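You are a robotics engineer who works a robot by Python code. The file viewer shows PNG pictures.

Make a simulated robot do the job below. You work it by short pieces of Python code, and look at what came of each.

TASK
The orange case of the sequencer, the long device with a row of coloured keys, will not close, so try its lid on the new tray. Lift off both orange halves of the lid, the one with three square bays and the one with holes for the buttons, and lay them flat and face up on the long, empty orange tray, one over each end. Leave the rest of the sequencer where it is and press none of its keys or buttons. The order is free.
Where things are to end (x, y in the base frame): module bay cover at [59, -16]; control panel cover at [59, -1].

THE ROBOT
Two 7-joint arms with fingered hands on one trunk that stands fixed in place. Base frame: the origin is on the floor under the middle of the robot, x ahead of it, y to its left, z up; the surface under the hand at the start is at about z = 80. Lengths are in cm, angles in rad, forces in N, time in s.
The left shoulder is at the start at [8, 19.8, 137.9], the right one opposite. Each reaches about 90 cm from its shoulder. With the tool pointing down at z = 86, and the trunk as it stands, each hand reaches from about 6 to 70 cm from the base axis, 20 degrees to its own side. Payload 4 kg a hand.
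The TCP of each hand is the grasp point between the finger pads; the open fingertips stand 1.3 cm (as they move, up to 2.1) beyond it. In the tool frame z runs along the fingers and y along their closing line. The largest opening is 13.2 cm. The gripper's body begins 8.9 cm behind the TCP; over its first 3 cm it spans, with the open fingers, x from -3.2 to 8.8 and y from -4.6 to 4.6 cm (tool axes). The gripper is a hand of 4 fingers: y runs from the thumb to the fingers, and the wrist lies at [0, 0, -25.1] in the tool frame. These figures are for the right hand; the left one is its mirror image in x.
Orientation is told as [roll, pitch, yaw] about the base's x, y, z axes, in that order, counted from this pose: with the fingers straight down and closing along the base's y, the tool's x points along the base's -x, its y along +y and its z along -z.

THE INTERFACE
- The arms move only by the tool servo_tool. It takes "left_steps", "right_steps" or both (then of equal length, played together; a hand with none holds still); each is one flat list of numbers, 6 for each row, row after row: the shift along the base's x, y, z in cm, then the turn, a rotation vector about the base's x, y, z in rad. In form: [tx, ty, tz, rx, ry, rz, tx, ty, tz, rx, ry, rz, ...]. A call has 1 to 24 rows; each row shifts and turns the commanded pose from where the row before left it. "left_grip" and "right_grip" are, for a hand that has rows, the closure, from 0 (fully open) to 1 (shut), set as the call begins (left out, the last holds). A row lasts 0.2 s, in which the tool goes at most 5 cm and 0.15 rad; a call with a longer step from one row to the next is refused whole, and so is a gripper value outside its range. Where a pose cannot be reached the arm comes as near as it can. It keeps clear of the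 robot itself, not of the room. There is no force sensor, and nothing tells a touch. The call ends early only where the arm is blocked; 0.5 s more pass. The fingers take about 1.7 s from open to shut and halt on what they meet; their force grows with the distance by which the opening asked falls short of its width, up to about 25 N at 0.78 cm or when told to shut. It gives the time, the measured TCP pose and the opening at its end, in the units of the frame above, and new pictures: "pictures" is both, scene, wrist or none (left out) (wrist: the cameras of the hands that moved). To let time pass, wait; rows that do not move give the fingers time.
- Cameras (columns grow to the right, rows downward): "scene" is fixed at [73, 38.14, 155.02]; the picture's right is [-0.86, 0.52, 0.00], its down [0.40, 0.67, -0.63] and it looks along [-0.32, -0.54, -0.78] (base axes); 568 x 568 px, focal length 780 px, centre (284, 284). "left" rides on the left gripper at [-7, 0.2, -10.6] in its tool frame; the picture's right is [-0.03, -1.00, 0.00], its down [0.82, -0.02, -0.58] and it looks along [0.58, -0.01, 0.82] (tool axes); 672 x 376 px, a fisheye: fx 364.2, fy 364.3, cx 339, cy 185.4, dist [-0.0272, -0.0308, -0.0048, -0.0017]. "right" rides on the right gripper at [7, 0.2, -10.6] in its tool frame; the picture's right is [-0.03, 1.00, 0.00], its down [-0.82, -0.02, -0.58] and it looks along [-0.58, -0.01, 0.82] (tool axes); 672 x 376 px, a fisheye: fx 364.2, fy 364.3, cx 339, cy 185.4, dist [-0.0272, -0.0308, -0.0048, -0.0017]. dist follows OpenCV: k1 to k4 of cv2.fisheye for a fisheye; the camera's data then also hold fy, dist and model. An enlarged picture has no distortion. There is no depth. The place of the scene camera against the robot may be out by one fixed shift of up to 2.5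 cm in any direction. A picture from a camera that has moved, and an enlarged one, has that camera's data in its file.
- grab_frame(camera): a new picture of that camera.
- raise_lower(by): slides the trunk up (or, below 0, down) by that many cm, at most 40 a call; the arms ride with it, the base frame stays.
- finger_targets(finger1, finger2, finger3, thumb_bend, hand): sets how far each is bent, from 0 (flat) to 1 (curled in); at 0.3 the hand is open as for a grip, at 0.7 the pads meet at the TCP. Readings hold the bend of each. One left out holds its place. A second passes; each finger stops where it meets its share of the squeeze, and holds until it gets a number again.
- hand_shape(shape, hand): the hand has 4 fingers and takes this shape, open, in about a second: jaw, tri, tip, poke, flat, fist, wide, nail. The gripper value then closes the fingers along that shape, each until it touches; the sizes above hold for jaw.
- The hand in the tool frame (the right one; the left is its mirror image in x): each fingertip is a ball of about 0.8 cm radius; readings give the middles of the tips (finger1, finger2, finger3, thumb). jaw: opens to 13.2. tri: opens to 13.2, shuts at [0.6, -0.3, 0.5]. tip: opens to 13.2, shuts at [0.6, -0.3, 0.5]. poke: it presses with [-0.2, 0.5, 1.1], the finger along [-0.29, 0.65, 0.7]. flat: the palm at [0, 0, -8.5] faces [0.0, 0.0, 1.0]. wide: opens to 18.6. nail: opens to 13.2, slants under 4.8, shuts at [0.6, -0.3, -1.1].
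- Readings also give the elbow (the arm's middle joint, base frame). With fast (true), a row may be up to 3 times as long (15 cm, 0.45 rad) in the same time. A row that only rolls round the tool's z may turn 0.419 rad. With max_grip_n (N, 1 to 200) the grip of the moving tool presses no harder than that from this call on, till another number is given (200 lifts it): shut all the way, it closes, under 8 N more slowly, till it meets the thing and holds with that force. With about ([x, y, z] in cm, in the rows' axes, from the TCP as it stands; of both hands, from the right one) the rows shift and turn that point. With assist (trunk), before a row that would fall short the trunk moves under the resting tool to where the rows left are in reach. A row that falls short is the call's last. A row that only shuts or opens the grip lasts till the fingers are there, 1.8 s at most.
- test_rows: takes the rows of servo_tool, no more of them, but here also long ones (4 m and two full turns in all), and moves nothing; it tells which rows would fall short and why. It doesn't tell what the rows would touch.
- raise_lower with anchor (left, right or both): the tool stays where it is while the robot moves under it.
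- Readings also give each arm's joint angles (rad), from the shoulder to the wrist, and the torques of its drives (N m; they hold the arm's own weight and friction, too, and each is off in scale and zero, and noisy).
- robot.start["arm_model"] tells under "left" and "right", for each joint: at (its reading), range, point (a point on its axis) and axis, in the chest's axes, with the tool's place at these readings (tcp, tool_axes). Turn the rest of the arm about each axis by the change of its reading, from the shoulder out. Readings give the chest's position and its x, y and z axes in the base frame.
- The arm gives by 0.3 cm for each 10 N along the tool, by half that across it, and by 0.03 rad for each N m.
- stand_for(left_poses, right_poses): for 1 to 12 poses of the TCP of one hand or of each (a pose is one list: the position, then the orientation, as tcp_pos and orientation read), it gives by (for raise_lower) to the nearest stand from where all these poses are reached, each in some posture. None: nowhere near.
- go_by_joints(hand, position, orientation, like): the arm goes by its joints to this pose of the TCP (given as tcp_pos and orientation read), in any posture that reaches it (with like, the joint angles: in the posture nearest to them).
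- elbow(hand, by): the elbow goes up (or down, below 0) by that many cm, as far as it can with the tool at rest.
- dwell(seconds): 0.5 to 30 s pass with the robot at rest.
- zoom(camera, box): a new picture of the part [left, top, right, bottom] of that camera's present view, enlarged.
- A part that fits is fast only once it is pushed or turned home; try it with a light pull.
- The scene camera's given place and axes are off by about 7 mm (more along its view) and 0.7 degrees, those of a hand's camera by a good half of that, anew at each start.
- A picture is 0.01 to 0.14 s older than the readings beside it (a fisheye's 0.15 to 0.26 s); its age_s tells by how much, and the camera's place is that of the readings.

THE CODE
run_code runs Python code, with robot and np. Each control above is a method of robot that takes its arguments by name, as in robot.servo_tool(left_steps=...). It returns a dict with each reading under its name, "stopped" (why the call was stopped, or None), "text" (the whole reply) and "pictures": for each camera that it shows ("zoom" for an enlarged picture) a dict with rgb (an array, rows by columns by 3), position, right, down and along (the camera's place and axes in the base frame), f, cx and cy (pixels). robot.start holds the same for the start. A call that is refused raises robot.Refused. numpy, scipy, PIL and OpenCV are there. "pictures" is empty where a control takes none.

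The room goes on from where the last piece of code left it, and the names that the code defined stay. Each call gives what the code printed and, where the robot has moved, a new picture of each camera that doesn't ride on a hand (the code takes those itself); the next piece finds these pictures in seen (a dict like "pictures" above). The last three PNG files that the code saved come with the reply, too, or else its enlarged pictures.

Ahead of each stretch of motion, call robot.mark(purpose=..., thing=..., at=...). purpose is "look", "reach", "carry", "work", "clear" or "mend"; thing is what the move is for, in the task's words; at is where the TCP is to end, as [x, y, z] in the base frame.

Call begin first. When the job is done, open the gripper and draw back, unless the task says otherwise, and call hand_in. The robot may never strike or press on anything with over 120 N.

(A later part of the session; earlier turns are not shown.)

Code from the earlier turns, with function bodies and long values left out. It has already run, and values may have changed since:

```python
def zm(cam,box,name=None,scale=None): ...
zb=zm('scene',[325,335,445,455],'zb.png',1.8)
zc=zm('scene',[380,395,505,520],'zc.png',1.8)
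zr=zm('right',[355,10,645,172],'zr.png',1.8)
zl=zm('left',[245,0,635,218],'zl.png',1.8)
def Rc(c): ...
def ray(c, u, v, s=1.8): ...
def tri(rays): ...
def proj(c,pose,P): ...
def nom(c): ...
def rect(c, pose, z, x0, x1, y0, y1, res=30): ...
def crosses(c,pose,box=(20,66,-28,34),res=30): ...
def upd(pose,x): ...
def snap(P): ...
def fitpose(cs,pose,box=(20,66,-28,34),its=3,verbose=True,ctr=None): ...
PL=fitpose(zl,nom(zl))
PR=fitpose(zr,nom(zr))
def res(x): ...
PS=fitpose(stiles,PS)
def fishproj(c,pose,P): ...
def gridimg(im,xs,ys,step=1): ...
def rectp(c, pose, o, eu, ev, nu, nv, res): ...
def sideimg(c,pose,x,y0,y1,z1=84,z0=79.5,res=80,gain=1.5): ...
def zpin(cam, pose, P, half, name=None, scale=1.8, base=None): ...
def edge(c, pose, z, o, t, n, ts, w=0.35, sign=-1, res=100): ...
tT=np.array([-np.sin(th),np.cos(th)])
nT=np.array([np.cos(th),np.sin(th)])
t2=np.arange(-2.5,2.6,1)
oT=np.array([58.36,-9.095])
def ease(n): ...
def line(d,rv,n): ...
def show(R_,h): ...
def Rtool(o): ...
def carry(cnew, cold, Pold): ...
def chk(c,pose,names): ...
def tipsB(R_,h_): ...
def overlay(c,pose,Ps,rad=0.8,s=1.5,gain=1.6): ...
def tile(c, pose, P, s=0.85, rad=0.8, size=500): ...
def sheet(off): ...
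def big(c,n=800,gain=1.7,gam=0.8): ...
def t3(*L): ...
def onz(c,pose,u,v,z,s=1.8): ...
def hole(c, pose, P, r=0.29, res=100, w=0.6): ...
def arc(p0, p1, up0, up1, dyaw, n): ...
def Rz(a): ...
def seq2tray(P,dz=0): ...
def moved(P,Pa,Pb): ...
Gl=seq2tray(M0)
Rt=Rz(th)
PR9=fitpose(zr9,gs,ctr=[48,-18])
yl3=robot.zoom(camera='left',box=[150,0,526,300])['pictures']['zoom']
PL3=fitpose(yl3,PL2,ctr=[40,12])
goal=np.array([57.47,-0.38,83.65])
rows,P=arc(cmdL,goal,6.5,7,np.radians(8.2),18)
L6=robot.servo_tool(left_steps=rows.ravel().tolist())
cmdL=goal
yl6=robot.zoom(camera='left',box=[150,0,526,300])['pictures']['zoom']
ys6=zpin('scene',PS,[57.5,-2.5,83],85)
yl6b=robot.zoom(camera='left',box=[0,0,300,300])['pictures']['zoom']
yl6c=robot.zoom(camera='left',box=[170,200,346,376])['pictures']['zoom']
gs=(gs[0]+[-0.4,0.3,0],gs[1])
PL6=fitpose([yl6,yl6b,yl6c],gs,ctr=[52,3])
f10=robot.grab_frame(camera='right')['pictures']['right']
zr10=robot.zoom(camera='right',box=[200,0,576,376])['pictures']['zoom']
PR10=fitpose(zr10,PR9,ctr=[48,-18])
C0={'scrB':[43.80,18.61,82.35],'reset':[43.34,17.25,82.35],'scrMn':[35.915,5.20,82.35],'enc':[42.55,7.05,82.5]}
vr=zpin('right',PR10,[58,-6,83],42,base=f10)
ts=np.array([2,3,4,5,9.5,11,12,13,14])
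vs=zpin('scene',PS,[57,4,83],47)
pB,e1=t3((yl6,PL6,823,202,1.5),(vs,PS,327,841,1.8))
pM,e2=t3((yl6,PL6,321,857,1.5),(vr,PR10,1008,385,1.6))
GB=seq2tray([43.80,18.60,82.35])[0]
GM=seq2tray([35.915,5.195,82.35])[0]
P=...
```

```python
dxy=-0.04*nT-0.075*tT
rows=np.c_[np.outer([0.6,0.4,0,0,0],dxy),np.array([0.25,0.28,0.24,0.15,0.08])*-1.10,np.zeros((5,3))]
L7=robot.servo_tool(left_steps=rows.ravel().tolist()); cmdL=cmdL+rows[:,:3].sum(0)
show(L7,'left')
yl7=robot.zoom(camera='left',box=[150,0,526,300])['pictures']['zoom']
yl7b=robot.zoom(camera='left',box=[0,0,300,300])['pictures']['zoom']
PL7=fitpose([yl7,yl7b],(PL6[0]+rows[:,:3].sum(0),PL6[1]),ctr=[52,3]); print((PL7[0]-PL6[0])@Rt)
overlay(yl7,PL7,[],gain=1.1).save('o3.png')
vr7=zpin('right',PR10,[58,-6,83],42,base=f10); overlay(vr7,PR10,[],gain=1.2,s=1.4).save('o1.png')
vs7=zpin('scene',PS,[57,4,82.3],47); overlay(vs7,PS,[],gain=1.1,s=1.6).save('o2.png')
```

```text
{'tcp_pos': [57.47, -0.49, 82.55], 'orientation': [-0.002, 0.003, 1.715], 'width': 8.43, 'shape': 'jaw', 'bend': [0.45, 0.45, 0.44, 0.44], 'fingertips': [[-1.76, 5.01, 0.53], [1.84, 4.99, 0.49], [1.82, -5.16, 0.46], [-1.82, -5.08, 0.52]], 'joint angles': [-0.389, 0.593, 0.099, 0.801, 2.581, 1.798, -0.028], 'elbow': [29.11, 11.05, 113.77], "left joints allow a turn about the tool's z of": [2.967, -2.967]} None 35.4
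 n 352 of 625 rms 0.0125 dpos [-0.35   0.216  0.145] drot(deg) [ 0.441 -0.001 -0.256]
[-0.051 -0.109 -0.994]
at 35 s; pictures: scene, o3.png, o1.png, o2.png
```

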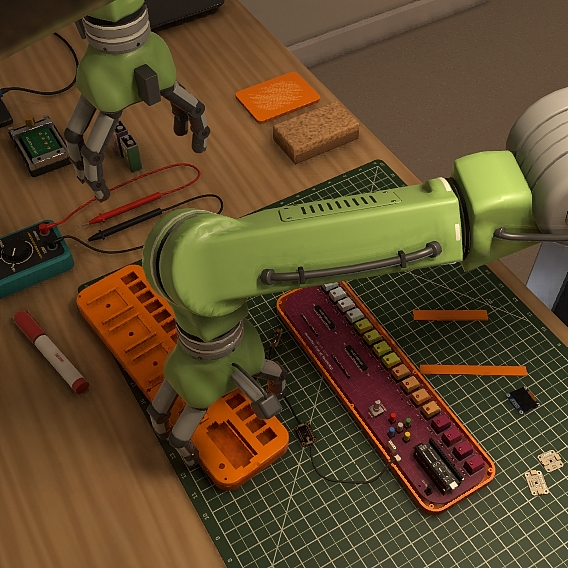

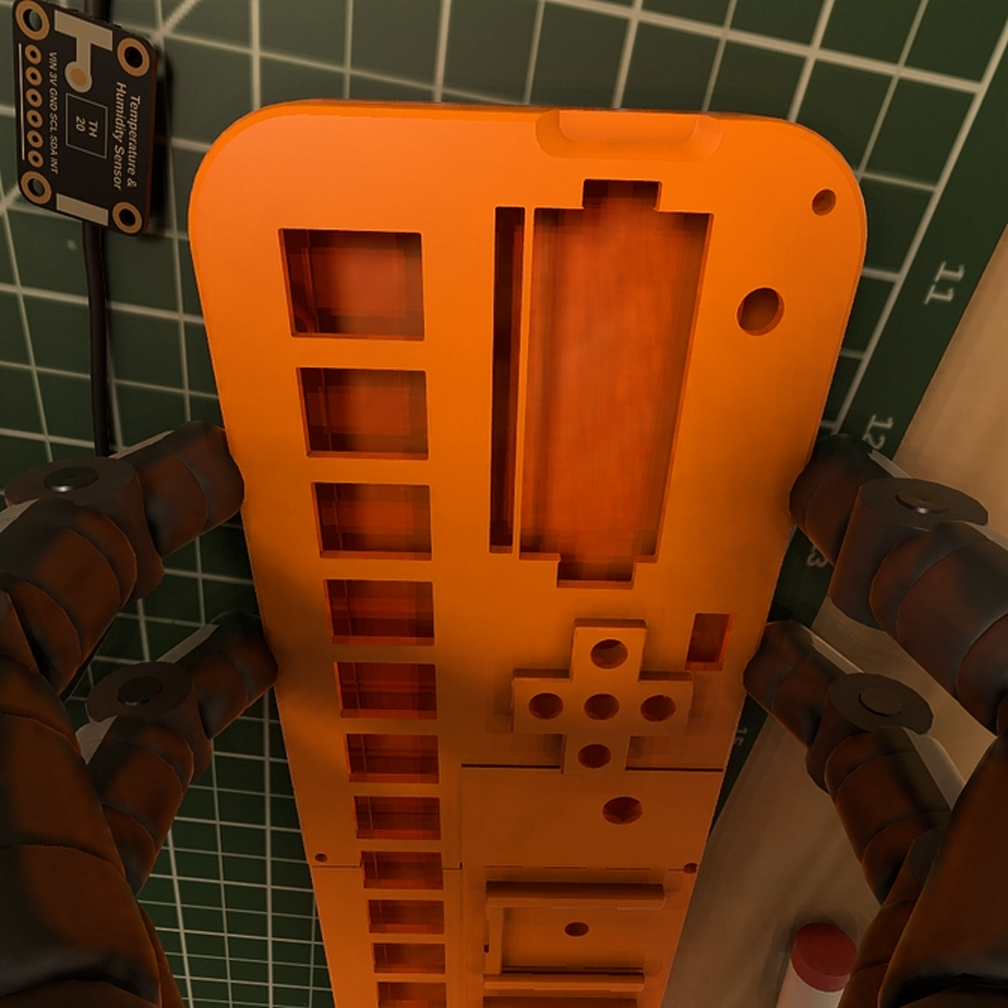

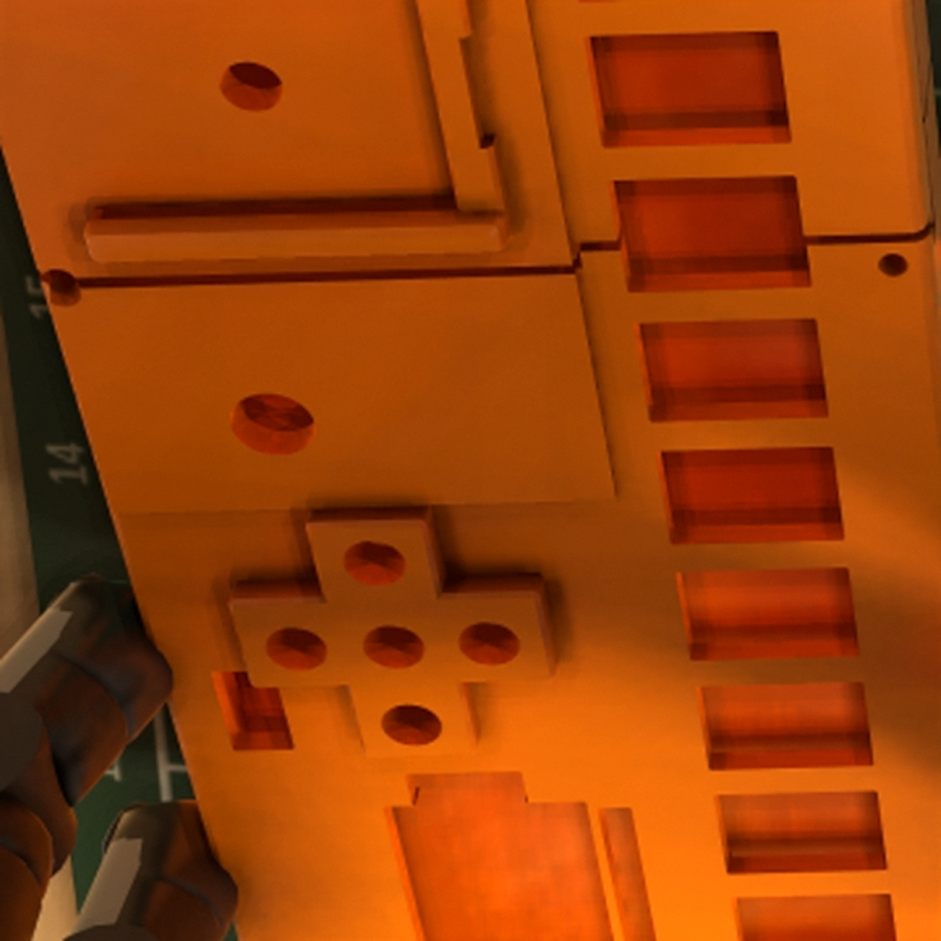

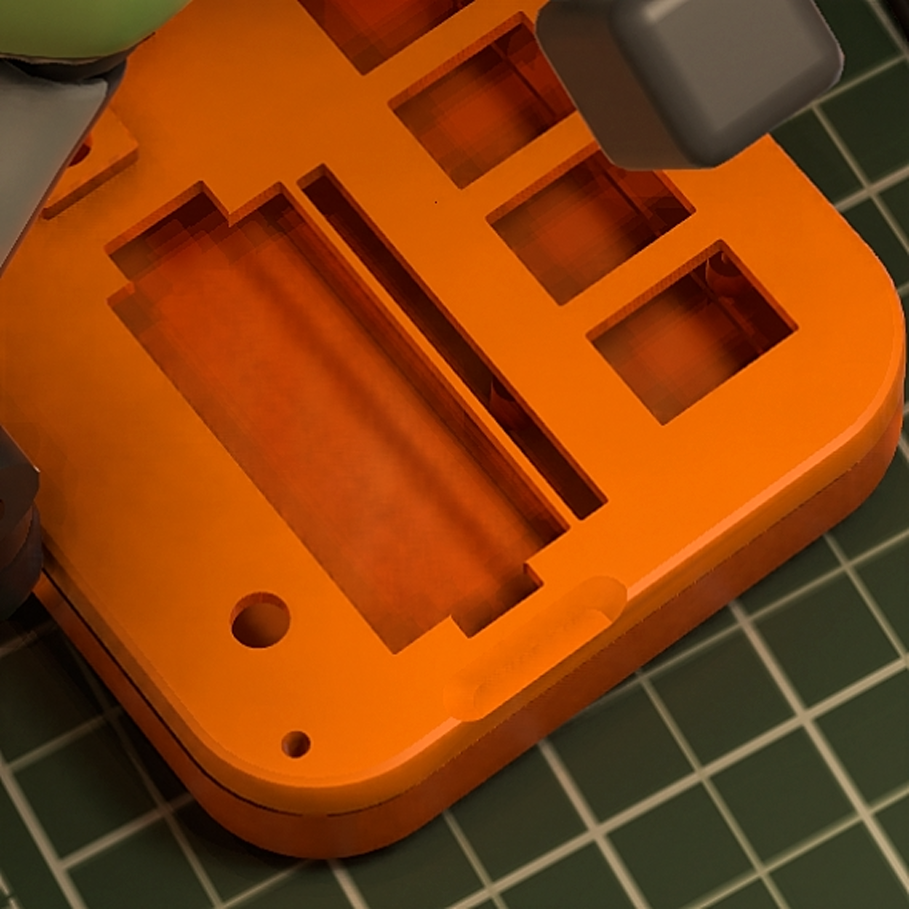

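```python
L8=robot.servo_tool(left_steps=[0,0,-0.1,0,0,0]); cmdL=cmdL+[0,0,-0.1]
show(L8,'left')
robot.mark(purpose='clear',thing='control panel cover',at=[48,14,99])
L9=robot.servo_tool(left_steps=[0,0,0,0,0,0],left_grip=0.2)
show(L9,'left')
if L9['left_width']>9.8:
    p1=np.array([48,14,99.]); t=ease(12)[:,None]
    P=(1-t)**3*cmdL+3*t*(1-t)**2*(cmdL+[0,0,6])+3*t*t*(1-t)*(cmdL+[0,0,13])+t**3*p1
    rows=np.c_[np.diff(P,axis=0),np.zeros((12,3))]
    L10=robot.servo_tool(left_steps=rows.ravel().tolist()); cmdL=p1
    show(L10,'left')
ze=zm('scene',[70,260,300,490],'o1.png',1.9)
ze2=zm('scene',[260,255,520,515],'o2.png',1.8)
```

```text
{'tcp_pos': [57.48, -0.51, 82.54], 'orientation': [-0.002, 0.003, 1.715], 'width': 8.43, 'shape': 'jaw', 'bend': [0.45, 0.45, 0.44, 0.44], 'fingertips': [[-1.76, 5.01, 0.53], [1.84, 4.99, 0.49], [1.82, -5.16, 0.46], [-1.82, -5.08, 0.52]], 'joint angles': [-0.389, 0.597, 0.096, 0.796, 2.583, 1.794, -0.026], 'elbow': [29.21, 10.91, 113.91], "left joints allow a turn about the tool's z of": [2.967, -2.967]} None 35.9
{'tcp_pos': [57.42, -0.5, 82.48], 'orientation': [-0.002, 0.003, 1.713], 'width': 10.54, 'shape': 'jaw', 'bend': [0.38, 0.38, 0.38, 0.38], 'fingertips': [[-1.74, 6.02, 0.59], [1.74, 6.0, 0.66], [1.73, -5.98, 0.44], [-1.76, -6.04, 0.49]], 'joint angles': [-0.389, 0.593, 0.098, 0.799, 2.583, 1.792, -0.026], 'elbow': [29.09, 11.33, 113.81], "left joints allow a turn about the tool's z of": [2.967, -2.967]} None 37.4
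{'tcp_pos': [48.01, 13.97, 99.07], 'orientation': [-0.002, 0.005, 1.713], 'width': 10.56, 'shape': 'jaw', 'bend': [0.38, 0.38, 0.38, 0.38], 'fingertips': [[-1.82, 6.14, 0.62], [1.74, 6.0, 0.66], [1.73, -5.98, 0.44], [-1.76, -6.04, 0.49]], 'joint angles': [-0.141, -0.206, 0.979, 1.241, 2.004, 2.69, -0.853], 'elbow': [18.75, 18.51, 114.71], "left joints allow a turn about the tool's z of": [2.443, -4.014]} None 40.3
o1.png {'position': array([ 73.  ,  38.14, 155.02]), 'right': array([-0.855,  0.518,  0.   ]), 'down': array([ 0.404,  0.666, -0.627]), 'along': array([-0.325, -0.536, -0.779]), 'f': np.float64(1927.0), 'cx': np.float64(528.5), 'cy': np.float64(59.3), 'age_s': np.float64(0.026), 'rgb': (568, 568, 3)}
o2.png {'position': array([ 73.  ,  38.14, 155.02]), 'right': array([-0.855,  0.518,  0.   ]), 'down': array([ 0.404,  0.666, -0.627]), 'along': array([-0.325, -0.536, -0.779]), 'f': np.float64(1704.6), 'cx': np.float64(52.4), 'cy': np.float64(63.4), 'age_s': np.float64(0.026), 'rgb': (568, 568, 3)}
at 40 s; pictures: scene, o1.png, o2.png
```

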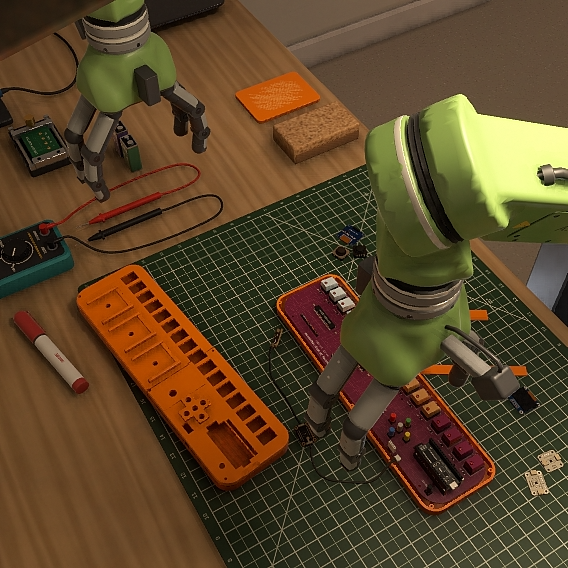

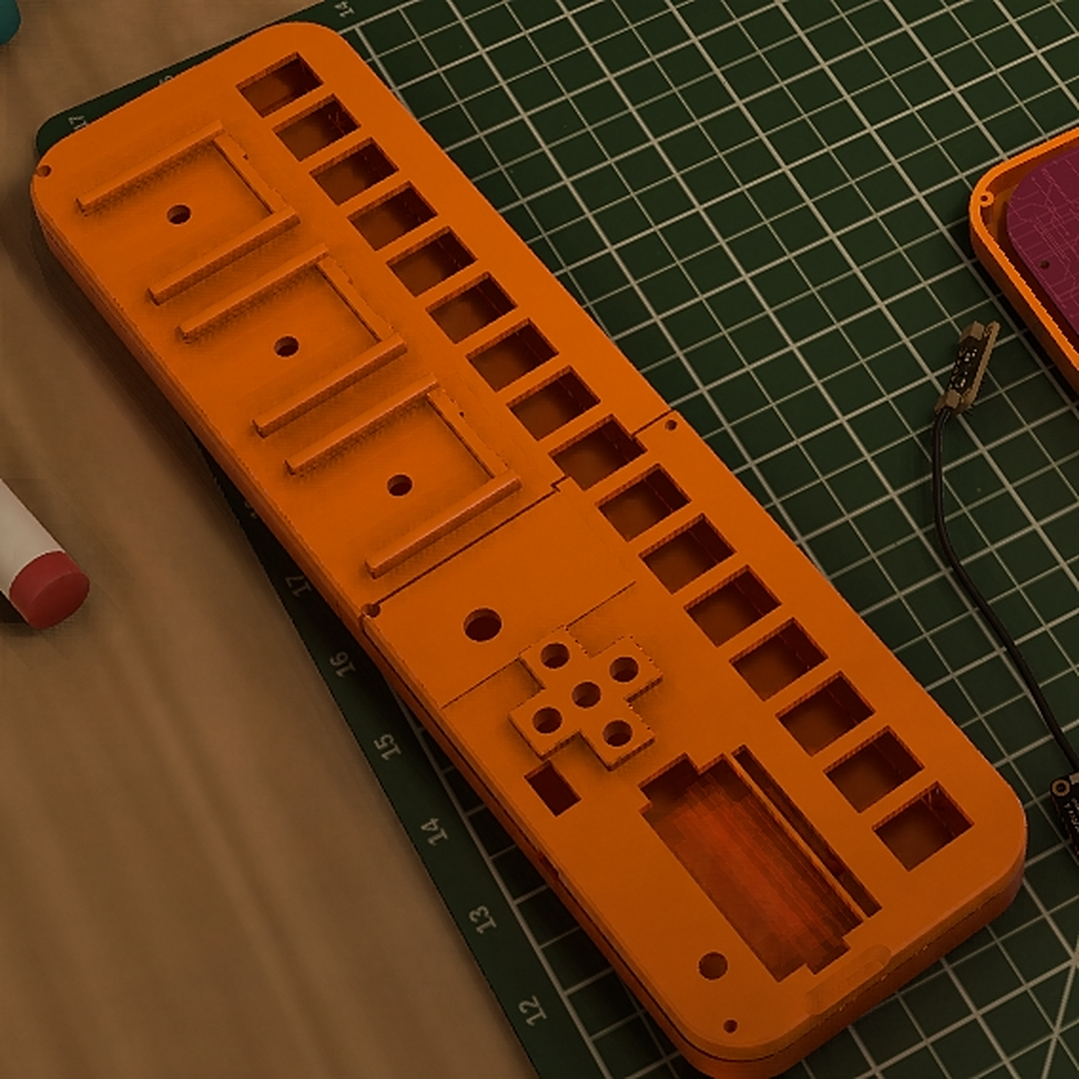

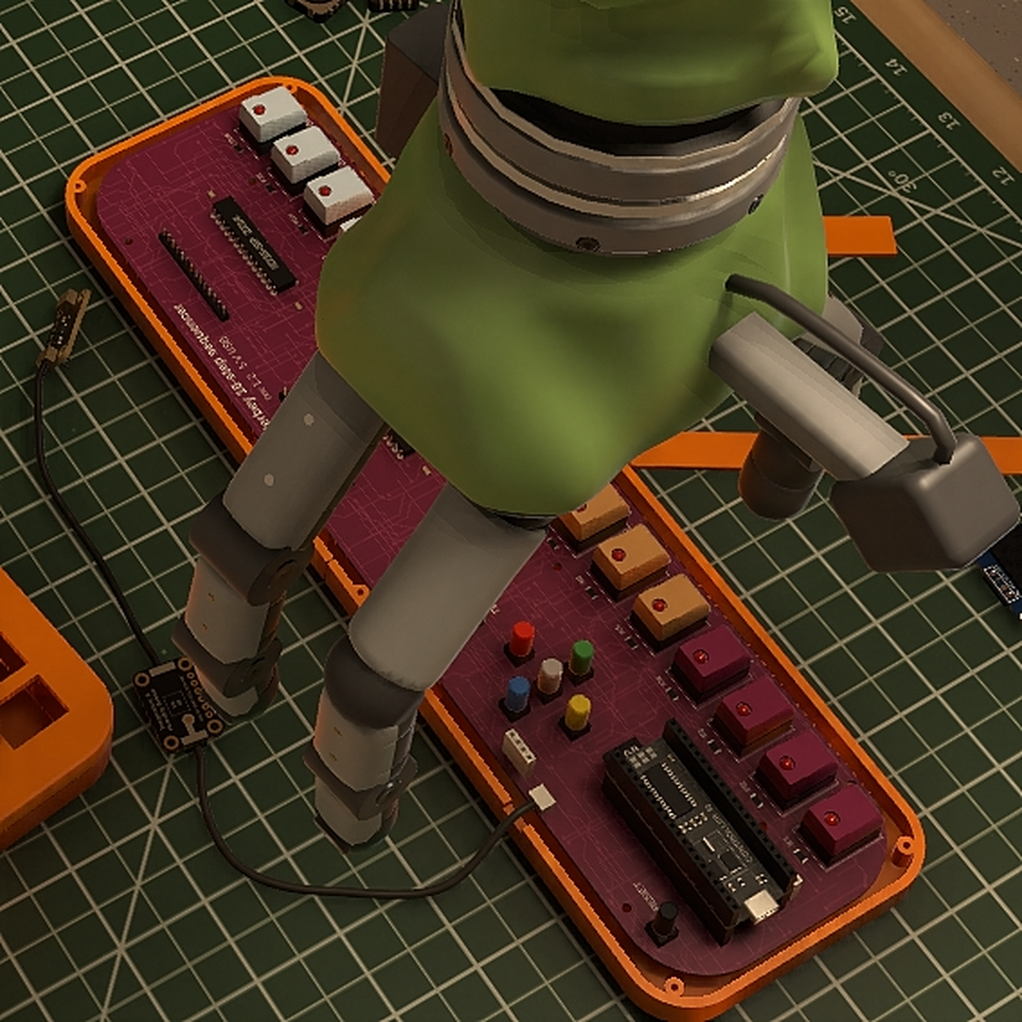

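```python
g11=robot.grab_frame(camera='left')['pictures']['left']
yl11=robot.zoom(camera='left',box=[250,0,626,376])['pictures']['zoom']
gs=carry(yl11,yl7,PL7); gs=(gs[0]+[-0.4,0.25,0],gs[1])
PL11=fitpose(yl11,gs,ctr=[52,14])
overlay(yl11,PL11,[],gain=1.2).save('o1.png')
zr11=robot.zoom(camera='right',box=[200,0,576,376])['pictures']['zoom']; PR11=fitpose(zr11,PR10,ctr=[48,-18])
vr=zpin('right',PR11,[58,-9,82],85,base=f10)
for nm,P,r_ in (('scrB',GB,0.14),('scrMn',GM,0.14),('bay1',Gl[0],0.29),('bay3',Gl[2],0.29)):
    P=P+[0,0,-0.15]
    o=[(np.r_[hole(c,p,P,r_)[:2],P[2]]-P)@Rt for c,p in ((ze,PS),(vr,PR11))]
    print(nm,'scene',o[0][:2],'right',o[1][:2])
print('centres in base frame',seq2tray([[40.075,-3.3,0],[40.075,12.2,0]])[:,:2]+[0.28,-0.05])
```

```text
n 438 of 771 rms 0.0116 dpos [-0.491  0.206  0.286] drot(deg) [ 0.293 -0.218 -0.182]
 n 808 of 1505 rms 0.0199 dpos [-0.26   0.118  0.305] drot(deg) [ 0.152  0.128 -0.228]
scrB scene [-0.04   0.005] right [0.007 0.05 ]
scrMn scene [-0.041 -0.004] right [-0.008  0.092]
bay1 scene [ 0.026 -0.034] right [-0.282 -0.214]
bay3 scene [ 0.034 -0.045] right [ 0.045 -0.037]
centres in base frame [[ 59.623 -16.318]
 [ 57.519  -0.961]]
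at 40 s; pictures: o1.png
```

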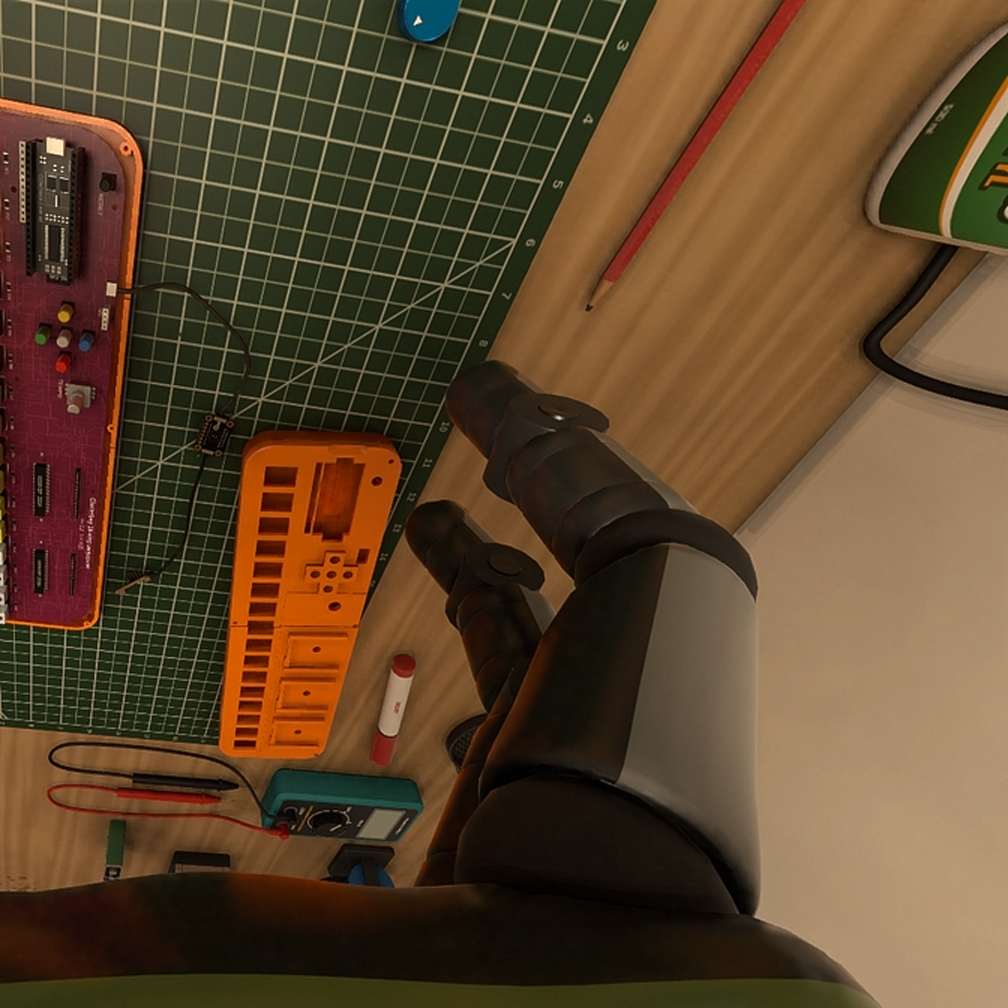

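Request:
hand_in()

```text
Handed in.
```

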